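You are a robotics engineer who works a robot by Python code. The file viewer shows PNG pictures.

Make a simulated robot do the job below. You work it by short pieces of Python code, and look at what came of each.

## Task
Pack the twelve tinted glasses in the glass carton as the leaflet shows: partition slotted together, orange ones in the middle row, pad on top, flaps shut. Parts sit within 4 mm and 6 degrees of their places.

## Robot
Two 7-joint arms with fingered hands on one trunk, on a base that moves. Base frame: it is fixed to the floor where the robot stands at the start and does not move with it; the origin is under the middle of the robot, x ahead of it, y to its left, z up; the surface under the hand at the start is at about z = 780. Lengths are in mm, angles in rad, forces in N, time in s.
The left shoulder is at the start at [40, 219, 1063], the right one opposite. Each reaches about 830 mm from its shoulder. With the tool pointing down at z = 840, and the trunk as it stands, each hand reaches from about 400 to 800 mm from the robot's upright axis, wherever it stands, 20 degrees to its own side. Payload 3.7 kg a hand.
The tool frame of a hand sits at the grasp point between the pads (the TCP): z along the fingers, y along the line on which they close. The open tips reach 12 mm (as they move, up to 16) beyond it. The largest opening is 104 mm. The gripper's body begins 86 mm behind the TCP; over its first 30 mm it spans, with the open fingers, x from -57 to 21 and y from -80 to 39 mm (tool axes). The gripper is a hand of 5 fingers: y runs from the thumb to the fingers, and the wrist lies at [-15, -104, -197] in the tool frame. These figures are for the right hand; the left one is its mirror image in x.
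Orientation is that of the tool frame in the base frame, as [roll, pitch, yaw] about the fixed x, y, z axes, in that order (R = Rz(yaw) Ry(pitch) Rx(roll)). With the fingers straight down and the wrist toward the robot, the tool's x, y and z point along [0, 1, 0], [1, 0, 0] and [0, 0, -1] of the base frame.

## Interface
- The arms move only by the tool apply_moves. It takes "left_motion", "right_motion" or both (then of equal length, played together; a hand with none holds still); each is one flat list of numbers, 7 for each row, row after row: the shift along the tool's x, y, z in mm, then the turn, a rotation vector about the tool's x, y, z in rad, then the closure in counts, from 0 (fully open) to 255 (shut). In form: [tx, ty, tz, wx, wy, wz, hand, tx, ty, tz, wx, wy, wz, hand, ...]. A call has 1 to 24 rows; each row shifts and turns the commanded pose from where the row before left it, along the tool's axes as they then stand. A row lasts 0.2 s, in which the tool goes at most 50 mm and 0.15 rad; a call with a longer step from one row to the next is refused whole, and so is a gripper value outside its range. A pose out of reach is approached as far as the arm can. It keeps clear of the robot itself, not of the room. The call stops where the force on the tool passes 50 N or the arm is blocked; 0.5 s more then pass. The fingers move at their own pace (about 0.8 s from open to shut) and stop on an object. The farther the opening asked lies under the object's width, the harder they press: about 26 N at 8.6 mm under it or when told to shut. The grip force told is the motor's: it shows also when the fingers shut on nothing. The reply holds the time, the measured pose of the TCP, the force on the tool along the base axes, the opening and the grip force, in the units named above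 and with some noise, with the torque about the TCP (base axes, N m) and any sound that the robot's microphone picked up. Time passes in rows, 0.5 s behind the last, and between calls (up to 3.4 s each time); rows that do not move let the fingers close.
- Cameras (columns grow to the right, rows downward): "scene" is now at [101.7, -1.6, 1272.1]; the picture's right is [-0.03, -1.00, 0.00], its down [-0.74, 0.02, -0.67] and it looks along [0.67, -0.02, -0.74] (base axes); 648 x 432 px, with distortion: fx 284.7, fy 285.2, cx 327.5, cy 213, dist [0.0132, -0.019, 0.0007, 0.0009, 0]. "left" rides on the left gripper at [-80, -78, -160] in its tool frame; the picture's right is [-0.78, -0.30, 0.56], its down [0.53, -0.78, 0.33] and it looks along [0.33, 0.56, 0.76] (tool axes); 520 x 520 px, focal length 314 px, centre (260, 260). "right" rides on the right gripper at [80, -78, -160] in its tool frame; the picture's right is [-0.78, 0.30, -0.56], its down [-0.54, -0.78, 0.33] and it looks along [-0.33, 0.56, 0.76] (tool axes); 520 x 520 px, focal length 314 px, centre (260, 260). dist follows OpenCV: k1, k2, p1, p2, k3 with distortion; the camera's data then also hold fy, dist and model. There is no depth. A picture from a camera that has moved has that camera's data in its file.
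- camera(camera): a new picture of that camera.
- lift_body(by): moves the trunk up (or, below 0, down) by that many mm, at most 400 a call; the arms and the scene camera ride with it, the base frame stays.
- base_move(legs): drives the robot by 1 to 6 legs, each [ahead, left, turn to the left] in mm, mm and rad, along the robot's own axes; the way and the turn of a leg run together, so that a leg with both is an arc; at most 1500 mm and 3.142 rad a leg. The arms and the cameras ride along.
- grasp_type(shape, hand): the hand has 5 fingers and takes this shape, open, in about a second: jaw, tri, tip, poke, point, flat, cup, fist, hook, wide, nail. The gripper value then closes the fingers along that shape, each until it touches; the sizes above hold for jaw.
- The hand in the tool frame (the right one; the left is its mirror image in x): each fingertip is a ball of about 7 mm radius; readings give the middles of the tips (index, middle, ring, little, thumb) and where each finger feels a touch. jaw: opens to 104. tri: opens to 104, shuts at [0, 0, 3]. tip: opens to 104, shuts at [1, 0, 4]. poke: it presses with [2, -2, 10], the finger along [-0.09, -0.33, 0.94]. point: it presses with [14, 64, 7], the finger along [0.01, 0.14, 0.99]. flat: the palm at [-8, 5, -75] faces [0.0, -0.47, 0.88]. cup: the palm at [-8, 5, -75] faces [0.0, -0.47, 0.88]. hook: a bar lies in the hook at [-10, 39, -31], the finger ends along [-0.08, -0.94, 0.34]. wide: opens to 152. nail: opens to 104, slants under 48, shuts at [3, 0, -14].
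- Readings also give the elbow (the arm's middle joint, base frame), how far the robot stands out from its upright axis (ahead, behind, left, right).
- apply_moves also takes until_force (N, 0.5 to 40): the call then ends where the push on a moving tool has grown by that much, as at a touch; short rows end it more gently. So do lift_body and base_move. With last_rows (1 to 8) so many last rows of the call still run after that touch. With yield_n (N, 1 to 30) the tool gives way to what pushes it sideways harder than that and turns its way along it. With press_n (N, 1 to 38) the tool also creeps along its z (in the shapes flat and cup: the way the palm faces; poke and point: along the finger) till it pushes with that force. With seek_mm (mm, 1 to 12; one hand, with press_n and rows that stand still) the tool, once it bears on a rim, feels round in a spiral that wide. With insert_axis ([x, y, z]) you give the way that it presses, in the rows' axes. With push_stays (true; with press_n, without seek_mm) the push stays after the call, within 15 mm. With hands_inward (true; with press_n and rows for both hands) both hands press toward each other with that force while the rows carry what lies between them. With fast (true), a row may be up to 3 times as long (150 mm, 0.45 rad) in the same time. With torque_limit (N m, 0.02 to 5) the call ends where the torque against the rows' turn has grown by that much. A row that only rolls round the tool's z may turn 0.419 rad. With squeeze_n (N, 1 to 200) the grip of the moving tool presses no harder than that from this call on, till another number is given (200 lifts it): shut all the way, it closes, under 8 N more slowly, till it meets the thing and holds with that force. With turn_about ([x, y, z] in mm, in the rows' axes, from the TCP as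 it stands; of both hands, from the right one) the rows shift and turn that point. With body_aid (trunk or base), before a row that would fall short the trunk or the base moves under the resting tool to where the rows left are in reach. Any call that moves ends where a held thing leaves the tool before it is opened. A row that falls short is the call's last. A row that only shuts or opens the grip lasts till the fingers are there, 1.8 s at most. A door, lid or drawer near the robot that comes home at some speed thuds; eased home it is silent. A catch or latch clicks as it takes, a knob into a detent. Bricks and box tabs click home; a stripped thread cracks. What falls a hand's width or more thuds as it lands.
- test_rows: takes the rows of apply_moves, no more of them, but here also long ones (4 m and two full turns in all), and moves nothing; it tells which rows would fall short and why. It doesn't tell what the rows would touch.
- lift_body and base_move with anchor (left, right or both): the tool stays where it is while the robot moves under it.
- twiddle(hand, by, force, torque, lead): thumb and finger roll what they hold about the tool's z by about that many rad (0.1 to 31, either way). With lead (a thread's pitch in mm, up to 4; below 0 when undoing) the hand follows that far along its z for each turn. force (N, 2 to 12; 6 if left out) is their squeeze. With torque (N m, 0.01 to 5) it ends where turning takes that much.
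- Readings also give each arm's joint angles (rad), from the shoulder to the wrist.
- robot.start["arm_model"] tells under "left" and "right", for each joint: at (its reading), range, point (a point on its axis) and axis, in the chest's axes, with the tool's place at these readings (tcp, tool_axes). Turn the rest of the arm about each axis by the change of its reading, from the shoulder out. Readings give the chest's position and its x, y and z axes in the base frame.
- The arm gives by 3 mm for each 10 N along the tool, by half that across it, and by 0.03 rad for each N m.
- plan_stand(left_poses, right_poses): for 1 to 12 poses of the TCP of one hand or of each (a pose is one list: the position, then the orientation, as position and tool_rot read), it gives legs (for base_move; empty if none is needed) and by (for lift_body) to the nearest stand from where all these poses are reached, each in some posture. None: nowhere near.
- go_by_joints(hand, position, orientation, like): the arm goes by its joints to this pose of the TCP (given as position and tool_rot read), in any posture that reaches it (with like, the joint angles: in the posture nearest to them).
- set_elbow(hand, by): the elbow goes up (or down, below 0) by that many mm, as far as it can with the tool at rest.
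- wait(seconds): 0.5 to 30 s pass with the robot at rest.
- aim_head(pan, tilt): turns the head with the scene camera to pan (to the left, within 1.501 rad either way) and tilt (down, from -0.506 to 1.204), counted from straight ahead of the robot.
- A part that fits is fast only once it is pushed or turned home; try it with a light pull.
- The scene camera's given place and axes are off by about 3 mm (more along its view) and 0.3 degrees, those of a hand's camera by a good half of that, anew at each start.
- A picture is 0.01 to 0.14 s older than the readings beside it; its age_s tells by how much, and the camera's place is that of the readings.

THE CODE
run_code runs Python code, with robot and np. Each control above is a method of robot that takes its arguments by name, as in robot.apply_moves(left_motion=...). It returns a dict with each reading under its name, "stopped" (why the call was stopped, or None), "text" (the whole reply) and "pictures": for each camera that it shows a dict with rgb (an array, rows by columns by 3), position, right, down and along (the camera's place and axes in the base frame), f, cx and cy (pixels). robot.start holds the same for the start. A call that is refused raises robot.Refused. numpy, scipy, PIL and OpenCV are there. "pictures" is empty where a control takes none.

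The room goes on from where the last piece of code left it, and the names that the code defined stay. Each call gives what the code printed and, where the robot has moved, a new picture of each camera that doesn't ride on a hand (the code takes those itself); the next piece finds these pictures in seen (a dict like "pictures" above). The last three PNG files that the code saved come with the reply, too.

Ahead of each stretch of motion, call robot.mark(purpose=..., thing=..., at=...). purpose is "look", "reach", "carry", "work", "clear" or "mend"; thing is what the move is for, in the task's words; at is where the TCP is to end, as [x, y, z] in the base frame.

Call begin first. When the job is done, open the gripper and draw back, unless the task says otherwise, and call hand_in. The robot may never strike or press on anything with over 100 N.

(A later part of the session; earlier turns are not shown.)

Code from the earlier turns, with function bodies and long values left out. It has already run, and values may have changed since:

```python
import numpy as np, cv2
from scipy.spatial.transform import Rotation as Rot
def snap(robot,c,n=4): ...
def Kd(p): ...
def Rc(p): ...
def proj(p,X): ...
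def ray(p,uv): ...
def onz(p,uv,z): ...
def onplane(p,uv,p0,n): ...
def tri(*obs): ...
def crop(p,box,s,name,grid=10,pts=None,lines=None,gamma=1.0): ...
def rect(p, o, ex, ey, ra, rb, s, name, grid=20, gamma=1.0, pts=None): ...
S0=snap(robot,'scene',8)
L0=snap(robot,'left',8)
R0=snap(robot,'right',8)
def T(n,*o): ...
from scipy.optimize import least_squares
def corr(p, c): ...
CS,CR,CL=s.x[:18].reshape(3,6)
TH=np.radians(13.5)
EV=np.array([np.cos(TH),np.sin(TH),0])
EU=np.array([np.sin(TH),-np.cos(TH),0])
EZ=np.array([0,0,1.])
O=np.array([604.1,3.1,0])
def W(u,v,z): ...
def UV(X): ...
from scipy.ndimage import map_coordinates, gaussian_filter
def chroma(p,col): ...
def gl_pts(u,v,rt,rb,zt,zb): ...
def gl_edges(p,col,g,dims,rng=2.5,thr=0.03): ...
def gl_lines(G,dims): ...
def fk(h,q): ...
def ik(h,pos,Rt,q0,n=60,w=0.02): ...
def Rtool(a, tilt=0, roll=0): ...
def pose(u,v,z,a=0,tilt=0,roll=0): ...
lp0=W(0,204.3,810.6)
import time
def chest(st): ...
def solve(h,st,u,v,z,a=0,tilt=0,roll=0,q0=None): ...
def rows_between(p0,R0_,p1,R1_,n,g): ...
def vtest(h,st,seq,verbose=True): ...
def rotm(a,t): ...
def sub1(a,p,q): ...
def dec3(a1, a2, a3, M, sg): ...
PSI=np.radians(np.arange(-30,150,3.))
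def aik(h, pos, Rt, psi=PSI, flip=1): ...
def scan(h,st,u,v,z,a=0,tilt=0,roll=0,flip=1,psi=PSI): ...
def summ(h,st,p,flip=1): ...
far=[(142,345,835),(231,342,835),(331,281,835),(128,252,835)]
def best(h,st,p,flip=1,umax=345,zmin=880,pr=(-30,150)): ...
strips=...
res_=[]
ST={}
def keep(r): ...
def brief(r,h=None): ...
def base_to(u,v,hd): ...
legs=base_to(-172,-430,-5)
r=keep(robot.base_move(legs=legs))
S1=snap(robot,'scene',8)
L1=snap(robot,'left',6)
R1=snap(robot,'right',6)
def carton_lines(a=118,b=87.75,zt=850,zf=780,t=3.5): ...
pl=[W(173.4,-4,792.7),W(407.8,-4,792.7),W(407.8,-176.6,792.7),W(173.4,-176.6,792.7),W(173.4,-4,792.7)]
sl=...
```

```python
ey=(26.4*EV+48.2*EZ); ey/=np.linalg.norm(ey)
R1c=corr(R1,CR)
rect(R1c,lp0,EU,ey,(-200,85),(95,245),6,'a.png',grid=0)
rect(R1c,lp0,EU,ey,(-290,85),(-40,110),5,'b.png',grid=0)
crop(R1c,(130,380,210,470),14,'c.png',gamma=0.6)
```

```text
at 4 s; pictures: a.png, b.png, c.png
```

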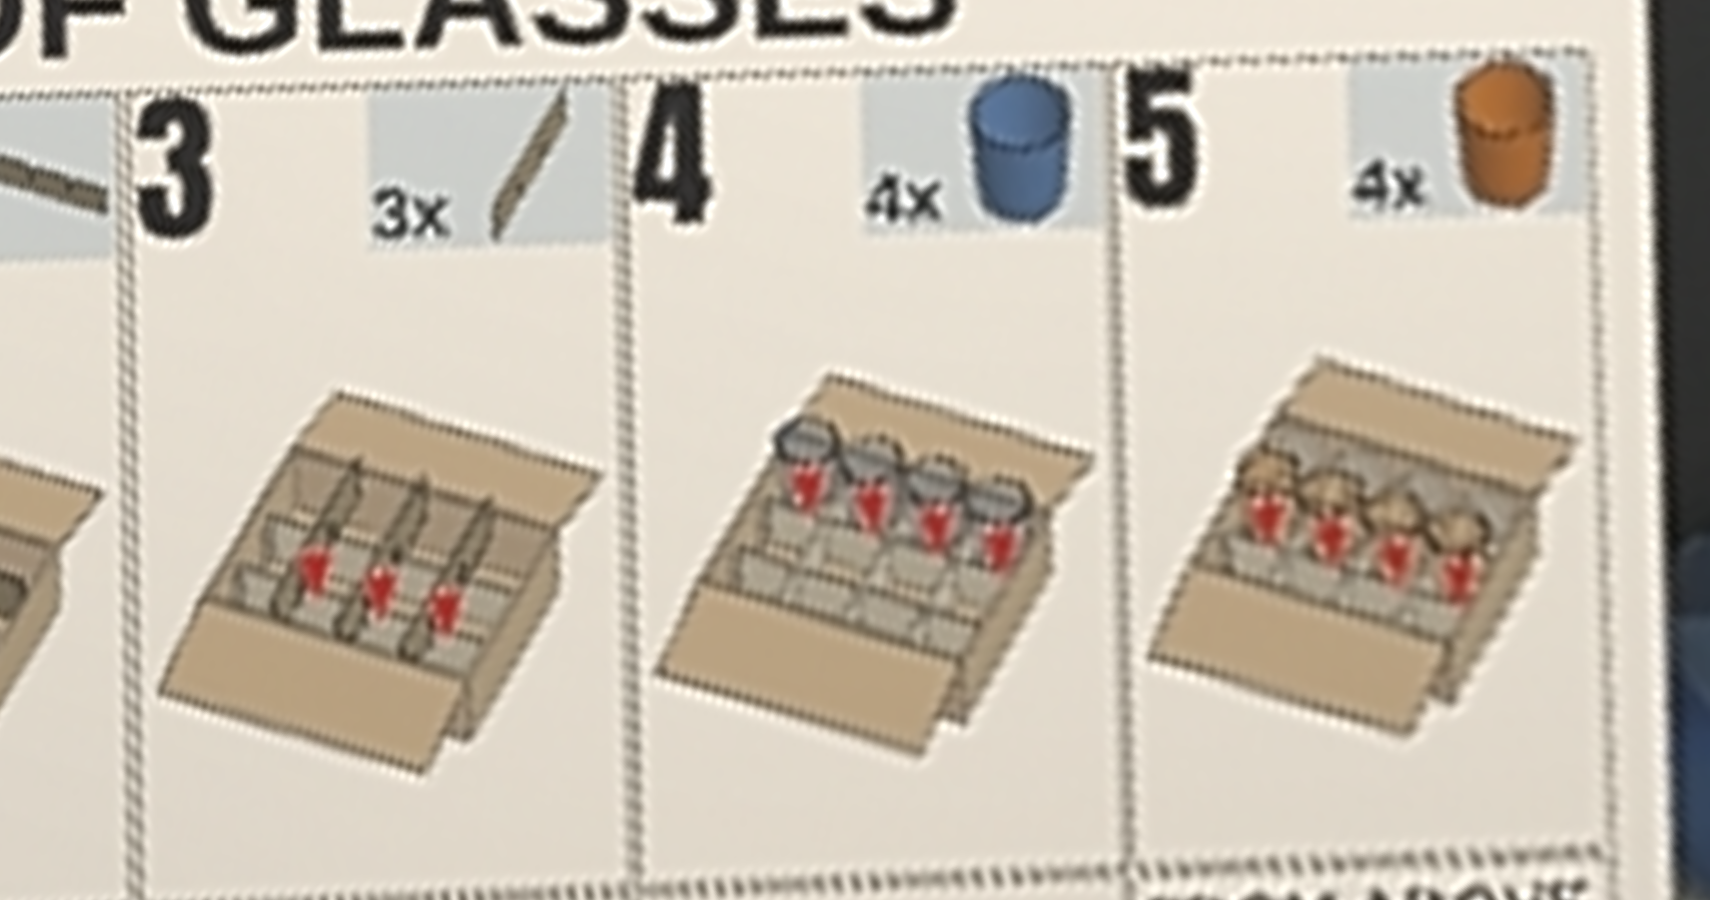

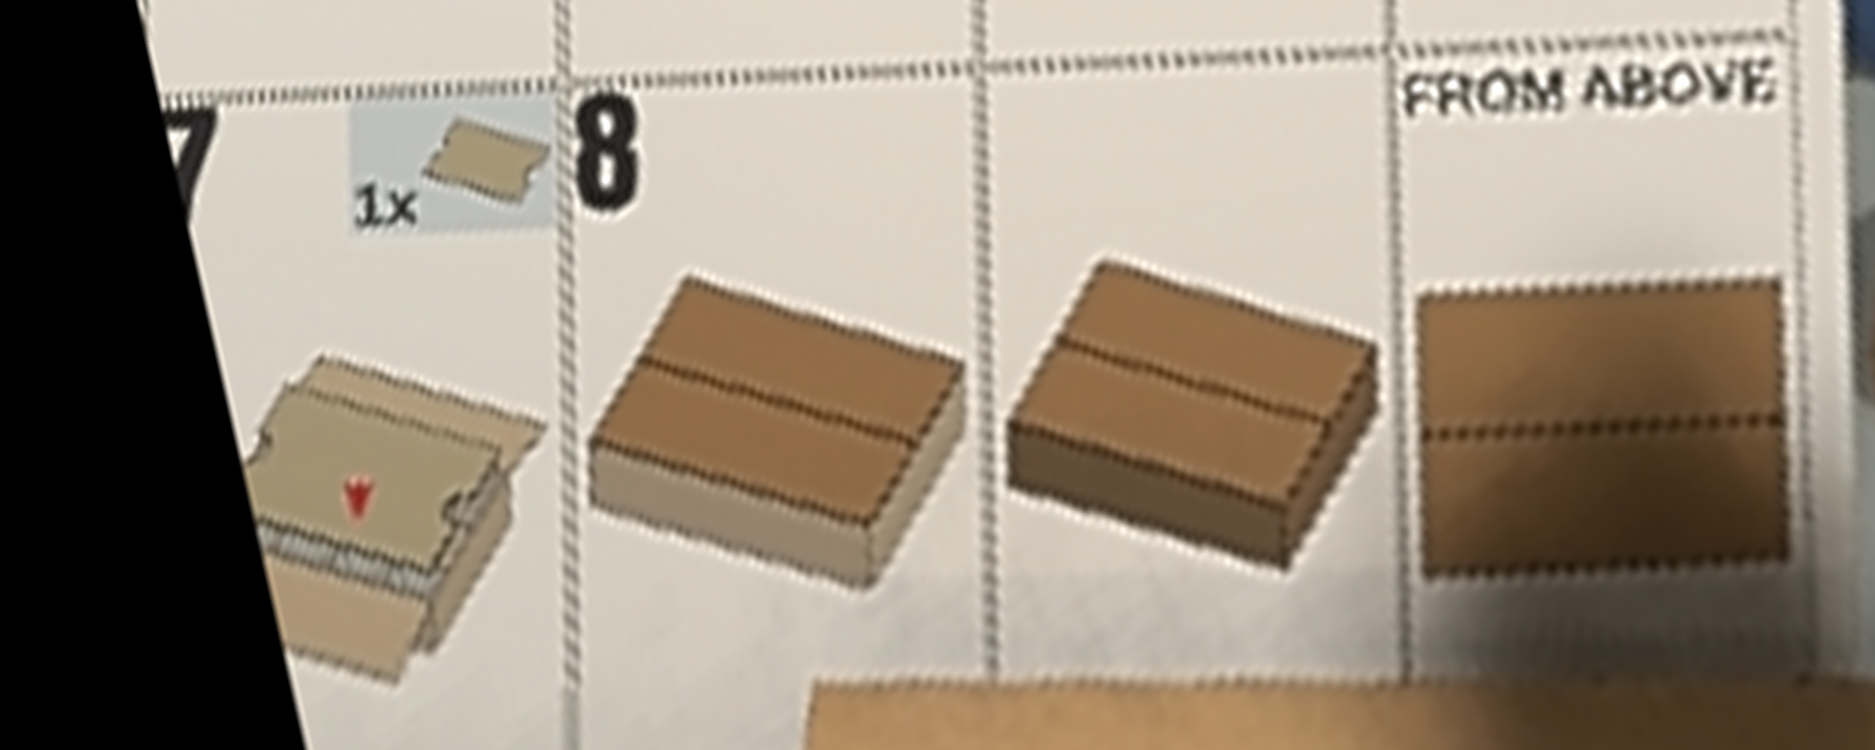

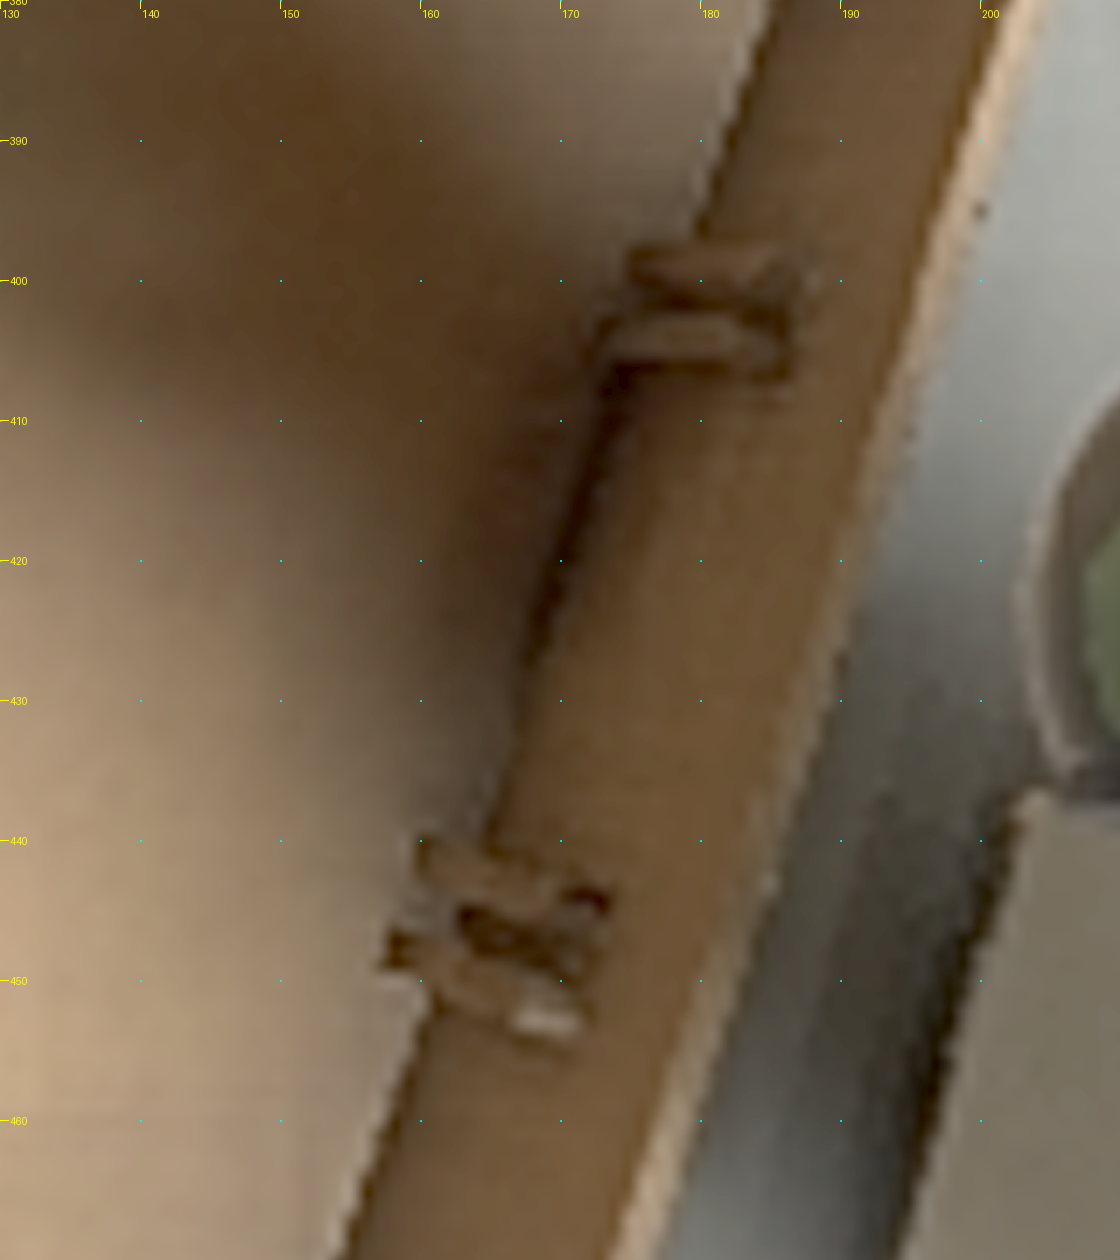

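```python
PAR=dict(cu=0,cv=-2,cy=0,a=118,b=87.75,zt=849,zf=779,aw=121.5,vff=180,zff=826,vnf=-180,znf=826.5,
 pu=291,pv=-93,py=0,pa=117,pb=86.3,pz=792.5, zs=835,sy=0,v1=56,v2=92.5,v3=129,v4=165,v5=201.5, tz=775,tf=-219,tl=-406,tr=427,tb=401,ty=0)
def fr(u0,v0,yaw):
    c,s=np.cos(yaw),np.sin(yaw)
    return lambda u,v,z: W(u0+c*u-s*v,v0+s*u+c*v,z)
def segs(P):
    C=fr(P['cu'],P['cv'],P['cy']); a,b,zt,zf,aw=P['a'],P['b'],P['zt'],P['zf'],P['aw']; D={}
    # name: (p0,p1,side point that is BRIGHTER (or None: any), kind)
    D['rimF']=(C(-a,b,zt),C(a,b,zt),C(0,b+5,zt)); D['rimN']=(C(-a,-b,zt),C(a,-b,zt),C(0,-b-5,zt))
    D['rimR']=(C(a,-b,zt),C(a,b,zt),C(a+5,0,zt)); D['rimL']=(C(-a,-b,zt),C(-a,b,zt),C(-a-5,0,zt))
    D['flF']=(C(-a,b,zf),C(a,b,zf),C(0,b-5,zf)); D['flN']=(C(-a,-b,zf),C(a,-b,zf),C(0,-b+5,zf))
    D['flR']=(C(a,-b,zf),C(a,b,zf),C(a-5,0,zf)); D['flL']=(C(-a,-b,zf),C(-a,b,zf),C(-a+5,0,zf))
    for k,sg in(('ff',1),('nf',-1)):
        v,z=P['v'+k],P['z'+k]
        D[k]=(C(-aw,v,z),C(aw,v,z),C(0,v-5*sg,z),'c')
        D[k+'R']=(C(aw,v,z),C(aw,sg*(b+4),zt),C(0,v,z),'c'); D[k+'L']=(C(-aw,v,z),C(-aw,sg*(b+4),zt),C(0,v,z),'c')
    Q=fr(P['pu'],P['pv'],P['py']); a,b,z=P['pa'],P['pb'],P['pz']
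    D['pF']=(Q(-a,b,z),Q(a,b,z),Q(0,0,z),'c'); D['pN']=(Q(-a,-b,z),Q(a,-b,z),Q(0,0,z))
    D['pL1']=(Q(-a,-b,z),Q(-a,-22,z),Q(0,0,z)); D['pL2']=(Q(-a,22,z),Q(-a,b,z),Q(0,0,z))
    D['pR1']=(Q(a,-b,z),Q(a,-22,z),Q(0,0,z)); D['pR2']=(Q(a,22,z),Q(a,b,z),Q(0,0,z))
    for i in range(1,6):
        Q=fr(287.5,P['v%d'%i],P['sy']); hl=86 if i%2 else 116
        D['s%d'%i]=(Q(-hl,0,P['zs']),Q(hl,0,P['zs']),None,'r')
    Q=fr(0,0,P['ty']); z=P['tz']
    D['tF']=(Q(P['tl'],P['tf'],z),Q(P['tr'],P['tf'],z),Q(0,0,z)); D['tL']=(Q(P['tl'],P['tf'],z),Q(P['tl'],300,z),Q(0,0,z))
    D['tB']=(Q(110,P['tb'],z),Q(P['tr'],P['tb'],z),Q(0,0,z))
    return D
def chan(p,kind):
    key='_'+kind
    if key not in p:
        a=p['rgb'].astype(float)
        p[key]=gaussian_filter(a[...,0]-a[...,2] if kind=='c' else a.mean(2),0.5)
    return p[key]
def find_edge(p,pc,sg,rng,t0=0.04,t1=0.96,step=3,thr=3):
    A,B=sg[0],sg[1]; kind=sg[3] if len(sg)>3 else 'l'; C=chan(p,'c' if kind=='c' else 'l')
    qa,qb=proj(pc,[A,B]); n_=int(np.clip(np.linalg.norm(qb-qa)*(t1-t0)/step,3,60)); ts=np.linspace(t0,t1,n_)
    X=A+ts[:,None]*(B-A); q=proj(pc,X); d=proj(pc,X+(B-A)*0.002)-q; d/=np.linalg.norm(d,axis=1)[:,None]; N=np.c_[-d[:,1],d[:,0]]
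    if sg[2] is not None:
        s_=proj(pc,sg[2])[0]; k=np.linalg.norm(q-s_,axis=1).argmin()
        if (s_-q[k])@N[k]<0: N=-N
    ss=np.arange(-rng,rng+.01,0.1); out=[]
    for t,q_,n,d_ in zip(ts,q,N,d):
        if q_.min()<4 or q_[0]>C.shape[1]-5 or q_[1]>C.shape[0]-5: continue
        pr=0
        for o in(-1,0,1):
            xy=q_+ss[:,None]*n+o*d_; pr=pr+map_coordinates(C,[xy[:,1],xy[:,0]],order=3,prefilter=False)/3
        g=pr-pr.min() if kind=='r' else np.gradient(pr,0.1); j=g.argmax()
        if g[j]>thr and 0<j<len(ss)-1: out.append((t,q_+ss[j]*n,n))
    return out
VIEWS=[dict(p=S0,cam=0,stand=0,e='rimF rimR flF flR:.75:.97 ff ffR ffL nf nfR nfL pF pN pL1 pL2 pR1 pR2 s1 s2:.04:.55 s3:.04:.7 s4:.04:.7 s5:.04:.9 tF tL tB'),
 dict(p=R0,cam=1,stand=0,e='rimF rimR flF flR:.75:.97 ff ffR ffL nf nfR pF:.04:.8 pN:.04:.25 pL1 pL2 s1:.04:.3 s2:.04:.38 s3:.04:.6 s4:.04:.68 s5 tB tF:.45:.75'),
 dict(p=L0,cam=2,stand=0,e='rimF flF ff ffR ffL tL:.05:.3'),
 dict(p=S1,cam=0,stand=1,e='rimF rimR flF flR:.75:.97 ff ffR ffL nf nfR nfL pF pN pL1 pL2 pR1 pR2 s1 s2 s3 s4 s5 tF:.04:.7 tL tB'),
 dict(p=R1,cam=1,stand=1,e='rimF rimR rimN rimL flF flR flL flN ff ffR ffL pF:.15:.96 pL2 pR2 s1:.5:.96 s2:.04:.14 s2:.75:.96 s3:.04:.2 s4:.04:.28 s5:.04:.28'),
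 dict(p=L1,cam=2,stand=1,e='tL')]
CAL=np.array([CS,CR,CL]); OD={0:np.zeros(3),1:np.zeros(3)}
def vcam(V,cal,od,pn):
    q=corr(V['p'],cal[V['cam']]+pn); o=od[V['stand']]
    Rz=Rot.from_rotvec([0,0,o[2]]).as_matrix(); q['position']=Rz@(q['position']-O)+O+np.array([o[0],o[1],0])
    for k in('right','down','along'): q[k]=Rz@q[k]
    return q
def bundle(VIEWS,rngs,od_sig=(1.0,1.0,.002),free=None):
    global CAL,OD
    keys=free or list(PAR); stands=[k for k in OD if k!=max(OD)]
    for V in VIEWS: V.setdefault('pn',np.zeros(6))
    for rng in rngs:
        D=segs(PAR)
        for V in VIEWS:
            pc=vcam(V,CAL,OD,V['pn']); V['m']=[]
            for e in V['e'].split():
                e=e.split(':'); m=find_edge(V['p'],pc,D[e[0]],rng,*[float(x) for x in e[1:]])
                if len(m)>=2: V['m'].append((e[0],np.array([x[0] for x in m]),np.array([x[1] for x in m]),np.array([x[2] for x in m])))
        def unpack(x):
            P=dict(PAR); P.update(zip(keys,x[:len(keys)])); i=len(keys); cal=x[i:i+18].reshape(3,6); i+=18; od=dict(OD)
            for k in stands: od[k]=x[i:i+3]; i+=3
            return P,cal,od,x[i:].reshape(-1,6)
        def res(x,rep=False):
            P,cal,od,pn=unpack(x); D=segs(P); r=[]
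            for V,n in zip(VIEWS,pn):
                pc=vcam(V,cal,od,n); o=''
                for e,t,xy,N in V['m']:
                    d=((proj(pc,D[e][0]+t[:,None]*(D[e][1]-D[e][0]))-xy)*N).sum(1)
                    d2=0.4*np.sign(d)*np.sqrt(np.log1p((d/0.4)**2))
                    r+=list(d2/0.25*min(1,np.sqrt(4/len(d)))); o+=f' {e}:{np.median(d):.1f}'
                r+=list(n/np.array([.25,.25,.25,.0006,.0006,.0006]))
                if rep: print(V['cam'],V['stand'],o)
            r+=list(cal[0]/np.array([2,2,4,.005,.005,.005]))+list((cal[1:]/np.array([1.2,1.2,2,.003,.003,.003])).ravel())
            for k in stands: r+=list(od[k]/np.array(od_sig))
            r+=[(P[k]-PAR0[k])/(0.05 if k.endswith('y') else 10) for k in keys]
            return np.array(r)
        x0=np.r_[[PAR[k] for k in keys],CAL.ravel(),np.ravel([OD[k] for k in stands]),np.ravel([V['pn'] for V in VIEWS])]
        s=least_squares(res,x0,x_scale='jac',max_nfev=8)
        P,CAL,OD,pn=unpack(s.x); PAR.update(P)
        for V,n in zip(VIEWS,pn): V['pn']=n
    res(s.x,True); cov=np.sqrt(np.diag(np.linalg.pinv(s.jac.T@s.jac)))
    print(' '.join(f"{k}={PAR[k]:.{4 if k.endswith('y') else 1}f}({cov[i]:.{4 if k.endswith('y') else 1}f})" for i,k in enumerate(keys)))
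    with np.printoptions(precision=4): print(CAL,OD,np.array([V['pn'] for V in VIEWS]))
PAR0=dict(PAR); t=time.time(); bundle(VIEWS,[4,2.5,1.5]); print(time.time()-t)
```

```text
0 0  rimF:-0.0 rimR:0.2 flF:-0.0 flR:-0.0 ff:-0.0 ffR:0.1 ffL:-0.1 nf:-0.0 nfR:0.1 nfL:-0.4 pF:0.2 pN:-0.0 pL1:0.2 pL2:-0.0 pR1:0.0 pR2:-0.1 s1:-0.2 s2:-0.0 s3:0.0 s4:-0.1 s5:0.3 tF:0.0 tL:0.0 tB:0.0
1 0  rimF:-0.0 rimR:0.0 flF:-0.1 flR:-0.0 ff:0.1 ffR:-0.1 ffL:-0.1 nf:0.0 nfR:0.1 pF:-0.1 pN:-0.0 pL1:0.0 pL2:-0.2 s1:0.1 s2:0.1 s3:0.0 s4:0.0 s5:-0.0 tB:0.0 tF:-0.3
2 0  rimF:0.1 flF:0.3 ff:-0.2 ffR:0.0 ffL:0.1 tL:0.1
0 1  rimF:-0.1 rimR:0.1 flF:-0.2 flR:0.1 ff:0.0 ffR:0.0 ffL:-0.0 nf:0.0 nfR:0.2 nfL:0.1 pF:0.0 pN:-0.0 pL1:-0.0 pL2:0.2 pR1:0.0 pR2:0.0 s1:0.0 s2:0.0 s3:-0.1 s4:-0.0 s5:0.2 tF:0.0 tL:0.0 tB:-0.0
1 1  rimF:0.0 rimR:-0.0 rimN:0.6 rimL:-0.1 flF:0.0 flR:-0.0 flL:-0.0 flN:0.2 ff:0.0 ffR:0.0 ffL:-0.0 pF:0.0 pL2:-0.1 pR2:-0.0 s1:0.0 s2:-0.1 s2:-0.0 s3:-0.0 s4:0.1 s5:-0.0
2 1  tL:-0.1
cu=-2.0(1.1) cv=0.7(1.1) cy=0.0030(0.0019) a=117.2(0.4) b=84.1(0.3) zt=852.4(1.6) zf=783.5(1.8) aw=121.2(0.4) vff=175.2(0.6) zff=829.0(1.7) vnf=-182.4(0.6) znf=830.2(1.7) pu=284.9(1.8) pv=-92.4(1.4) py=0.0027(0.0022) pa=115.7(0.4) pb=85.8(0.3) pz=797.6(1.8) zs=836.6(1.7) sy=0.0031(0.0022) v1=56.4(1.4) v2=92.7(1.4) v3=129.0(1.4) v4=165.3(1.5) v5=202.0(1.5) tz=777.1(1.8) tf=-218.2(1.3) tl=-403.4(1.2) tr=427.0(10.0) tb=400.1(2.1) ty=0.0028(0.0019)
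[[ 0.1209 -0.5224  5.7806 -0.0048 -0.0061 -0.0032]
 [ 0.0966  0.824  -0.9033  0.0034 -0.0008  0.0009]
 [-0.01   -0.095   0.5035  0.0003  0.0011  0.001 ]] {0: array([-1.661 ,  0.1853, -0.    ]), 1: array([0., 0., 0.])} [[ 0.0423 -0.0496  0.0162  0.0001  0.0002 -0.    ]
 [-0.2346  0.0212 -0.1567 -0.0001 -0.0008  0.0002]
 [ 0.1441 -0.0954 -0.0158  0.0002  0.0004 -0.0004]
 [-0.0404  0.0414  0.0063 -0.0001 -0.0002 -0.    ]
 [ 0.2388  0.0146  0.1426  0.0002  0.0008 -0.0002]
 [-0.1446  0.0913  0.0236 -0.0002 -0.0004  0.0004]]
73.0863254070282
at 4 s; pictures: none, as the robot has not moved
```

```python
PAR.update(cv=-3.6,b=88.4,vff=179,vnf=-178.8); PAR0=dict(PAR)
bundle(VIEWS,[1.5])
def cur_stand():
    c=np.array(ST['chest position']); x,y,th=ST['robot x, y, heading']; uv=UV([x,y,0]); return (uv[0],uv[1],np.degrees(th-TH),c[2]-1061.1)
st=cur_stand(); print(st)
qa=np.array(ST['right_joint angles'])
for tgt in [(200,70,960,0),(150,40,1000,0)]:
    q,el,m=scan('right',st,*tgt,flip=-1); k=np.argmin(abs(np.degrees(PSI)-60)); qb=q[k]; print(tgt,qb,el[k],m[k].min())
    c,Rch=chest(st)
    for s_ in np.linspace(0,1,9):
        p,Rr,pts,_=fk('right',qa+(qb-qa)*s_); print('  ',UV(c+Rch@p),UV(c+Rch@pts[3]),UV(c+Rch@pts[5]))
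print(UV(ST['left_position']),UV(c+Rch@fk('left',ST['left_joint angles'])[2][5]))
```

```text
0 0  rimF:0.0 rimR:0.2 flF:0.0 flR:0.0 ff:-0.0 ffR:0.1 ffL:-0.1 nf:-0.0 nfR:0.1 nfL:-0.5 pF:0.2 pN:0.0 pL1:0.2 pL2:-0.0 pR1:0.1 pR2:-0.1 s1:-0.2 s2:0.0 s3:-0.0 s4:-0.1 s5:0.3 tF:0.0 tL:0.0 tB:0.0
1 0  rimF:0.0 rimR:-0.0 flF:-0.1 flR:-0.0 ff:0.1 ffR:-0.0 ffL:-0.1 nf:0.0 nfR:-0.0 pF:-0.1 pN:0.0 pL1:0.0 pL2:-0.2 s1:0.1 s2:0.1 s3:-0.0 s4:-0.0 s5:-0.0 tB:-0.0 tF:-0.3
2 0  rimF:0.0 flF:0.3 ff:-0.1 ffR:-0.0 ffL:0.0 tL:0.1
0 1  rimF:-0.1 rimR:0.1 flF:-0.2 flR:0.1 ff:0.0 ffR:0.1 ffL:0.0 nf:-0.1 nfR:-0.0 nfL:0.0 pF:0.0 pN:0.0 pL1:-0.0 pL2:0.2 pR1:-0.0 pR2:-0.0 s1:0.0 s2:0.0 s3:-0.1 s4:0.0 s5:0.1 tF:-0.0 tL:-0.0 tB:0.0
1 1  rimF:0.0 rimR:0.0 rimN:0.0 rimL:-0.1 flF:0.0 flR:-0.0 flL:0.0 ff:-0.0 ffR:-0.0 ffL:0.0 pF:-0.0 pL2:-0.1 pR2:0.0 s1:-0.0 s2:-0.1 s2:0.0 s3:-0.0 s4:0.1 s5:-0.1
2 1  tL:-0.1
cu=-2.4(1.1) cv=-3.4(1.1) cy=0.0031(0.0019) a=117.1(0.4) b=87.7(0.3) zt=852.9(1.6) zf=784.0(1.8) aw=121.0(0.4) vff=178.6(0.6) zff=829.6(1.7) vnf=-178.5(0.6) znf=830.7(1.7) pu=284.1(1.8) pv=-92.7(1.4) py=0.0030(0.0022) pa=115.5(0.4) pb=85.6(0.3) pz=798.3(1.8) zs=837.1(1.7) sy=0.0030(0.0022) v1=55.9(1.4) v2=92.2(1.4) v3=128.4(1.4) v4=164.6(1.5) v5=201.2(1.5) tz=777.8(1.8) tf=-218.4(1.3) tl=-403.4(1.2) tr=427.0(10.0) tb=398.7(2.1) ty=0.0031(0.0019)
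[[ 0.3186 -0.9359  5.7184 -0.0054 -0.0066 -0.0032]
 [ 0.0844  0.6302 -1.1202  0.0028 -0.0014  0.0008]
 [-0.0308 -0.0388  0.2685 -0.      0.0012  0.0012]] {0: array([-1.6367,  0.2392,  0.0002]), 1: array([0., 0., 0.])} [[ 0.0427 -0.0755  0.0081  0.0002  0.0002 -0.0001]
 [-0.219   0.013  -0.1921  0.     -0.0008  0.0002]
 [ 0.1439 -0.0934 -0.0196  0.0002  0.0004 -0.0003]
 [-0.0378  0.0608  0.0143 -0.0002 -0.0003  0.    ]
 [ 0.2227  0.0144  0.1746  0.0001  0.0007 -0.0002]
 [-0.1452  0.0917  0.0238 -0.0002 -0.0004  0.0004]]
(np.float64(-175.76967616055614), np.float64(-430.5638987913562), np.float64(-5.020224632063816), np.float64(89.60000000000014))
(200, 70, 960, 0) [ 0.84  0.99 -0.56  1.8   0.98 -1.41  0.42] [ 317.05 -284.18 1041.78] 0.5979686994051878
   [  14.04   48.21 1145.29] [ 245.67 -165.07 1188.97] [  19.77  -57.57 1342.32]
   [ -87.43   23.96 1154.59] [ 256.67 -171.73 1162.68] [  45.05  -44.6  1321.3 ]
   [-140.26    1.94 1232.91] [ 267.07 -181.43 1137.98] [  70.48  -34.31 1298.63]
   [-114.75   23.46 1330.99] [ 276.87 -193.9  1115.27] [  95.84  -26.93 1274.81]
   [ -23.03   90.78 1378.68] [ 286.07 -208.79 1094.9 ] [ 120.95  -22.6  1250.37]
   [  90.04  166.09 1334.66] [ 294.67 -225.7  1077.16] [ 145.61  -21.33 1225.87]
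   [ 175.87  200.34 1212.6 ] [ 302.69 -244.21 1062.29] [ 169.62  -23.03 1201.84]
   [ 209.73  165.95 1067.73] [ 310.15 -263.85 1050.46] [ 192.81  -27.5  1178.82]
   [199.95  69.95 959.97] [ 317.04 -284.15 1041.77] [ 215.03  -34.44 1157.27]
(150, 40, 1000, 0) [ 0.95  0.98 -0.6   1.98  1.01 -1.57  0.6 ] [ 316.64 -272.25 1056.05] 0.44171267661916325
   [  14.04   48.21 1145.29] [ 245.67 -165.07 1188.97] [  19.77  -57.57 1342.32]
   [ -95.15   18.2  1159.89] [ 256.44 -171.7  1165.88] [  40.15  -51.72 1323.75]
   [-152.69  -14.93 1244.28] [ 266.68 -180.78 1144.13] [  60.17  -47.84 1304.71]
   [-130.91   -4.13 1348.24] [ 276.37 -192.1  1124.03] [  79.71  -45.97 1285.5 ]
   [ -46.88   57.79 1400.92] [ 285.51 -205.39 1105.82] [  98.59  -46.1  1266.42]
   [  52.92  133.63 1361.51] [ 294.11 -220.38 1089.76] [ 116.7   -48.16 1247.78]
   [ 124.81  171.03 1244.46] [ 302.15 -236.74 1076.02] [ 133.88  -52.03 1229.88]
   [ 152.47  138.15 1104.55] [ 309.66 -254.14 1064.74] [ 150.03  -57.53 1212.96]
   [149.95  39.94 999.97] [ 316.64 -272.22 1056.03] [ 165.04  -64.44 1197.27]
[-374.79  124.94 1162.  ] [-400.21   17.86 1362.53]
at 4 s; pictures: none, as the robot has not moved
```

```python
tgt=(200,70,960,0)
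q,el,m=scan('right',st,*tgt,flip=-1); k=np.argmin(abs(np.degrees(PSI)-60)); qb=q[k]
ps=pose(*tgt)
robot.mark(purpose='reach',thing='long partition strip',at=[float(x) for x in W(256,92,827)])
try:
    r=keep(robot.go_by_joints(hand='right',position=[float(x) for x in ps[:3]],orientation=[float(x) for x in ps[3:]],like=[float(x) for x in qb])); brief(r); print(r['text'][:400])
except robot.Refused as e: print('refused',e)
```

```text
stopped: None | t 9.2
  left uv [-373.74  124.59 1161.9 ] F [0.2, -0.3, -0.3] T [0.02, -0.01, -0.03] gap 103.8 ff 0.1 elb [-555.26 -101.17 1143.5 ] q [1.477, 0.677, -0.674, 1.653, 1.009, -1.934, 0.609]
  right uv [201.04  70.21 959.9 ] F [0.4, -0.2, -0.2] T [-0.02, 0.01, 0.01] gap 103.4 ff 0.0 elb [ 319.36 -282.56 1040.1 ] q [0.833, 0.986, -0.543, 1.813, 0.983, -1.419, 0.426]
clock: 9.2
left_position: [638.0, 395.6, 1161.9]
left_tool_rot: [-3.141, -0.001, 1.72]
left_ft_force: [0.2, -0.3, -0.3]
left_torque: [0.02, -0.01, -0.03]
left_finger_gap: 103.8
left_finger_force: 0.1
left_shape: jaw
left_fingertips: [[-5.0, 58.1, 2.5], [10.3, 59.1, 3.7], [28.2, 61.2, 0.5], [43.2, 56.6, -19.0], [-0.1, -59.1, 2.5]]
left_joint angles: [1.477, 0.677, -0.674, 1.653, 1.009, -1.934, 0.60
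at 9 s; pictures: scene
```

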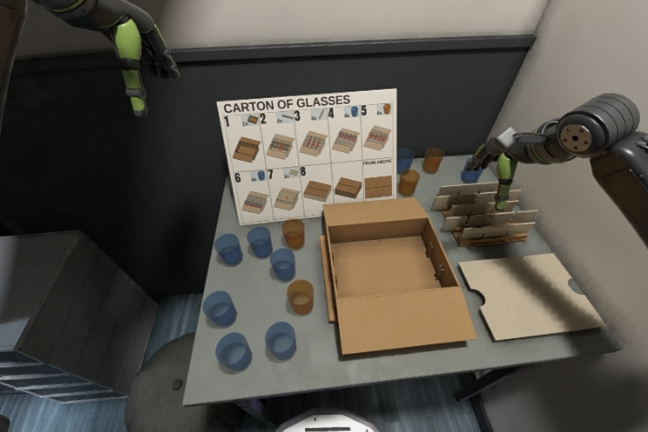

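```python
r=keep(robot.grasp_type(shape='tri',hand='right')); print({k:r[k] for k in r if k.startswith('right')}, r['stands out'])
def snap(robot,c,n=4):
    ps=[robot.camera(camera=c)['pictures'][c] for i in range(n)]
    p=dict(ps[-1]); p['rgb']=np.clip(np.mean([q['rgb'].astype(np.float32) for q in ps],0)+0.5,0,255).astype(np.uint8)
    for k in('position','right','down','along'): p[k]=np.mean([q[k] for q in ps],0)
    p['sd']=np.std([q['position'] for q in ps],0); p['sda']=np.std([q['along'] for q in ps],0)*1000
    return p
R2=snap(robot,'right',6); S2=snap(robot,'scene',6); print(R2['sd'],R2['sda'],S2['sd'])
def cc(p,cam): return corr(p,CAL['SRL'.index(cam)])
def model_lines(): 
    D=segs(PAR); return [[D[k][0],D[k][1]] for k in D]
crop(cc(R2,'R'),(0,0,520,520),3,'a.png',lines=model_lines(),gamma=0.8,grid=20)
crop(cc(S2,'S'),(420,80,648,260),7,'b.png',gamma=0.7)
```

```text
{'right_position': [719.2, -176.2, 959.7], 'right_tool_rot': [3.142, -0.002, 1.808], 'right_ft_force': [-0.3, 0.5, 0.4], 'right_torque': [0.01, -0.02, -0.03], 'right_finger_gap': 102.0, 'right_finger_force': 0.1, 'right_shape': 'tri', 'right_fingertips': [[8.0, 58.2, 2.4], [-8.7, 58.3, 3.8], [-24.7, -6.8, -53.0], [-37.7, -9.1, -56.8], [-0.4, -59.0, 2.1]], 'right_joint angles': [0.831, 0.986, -0.543, 1.813, 0.983, -1.419, 0.426], 'right_elbow': [403.9, -373.4, 1040.1]} [612.0, 350.0, 487.0, 556.0]
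[0. 0. 0.] [0. 0. 0.] [0. 0. 0.]
at 10 s; pictures: scene, a.png, b.png
```

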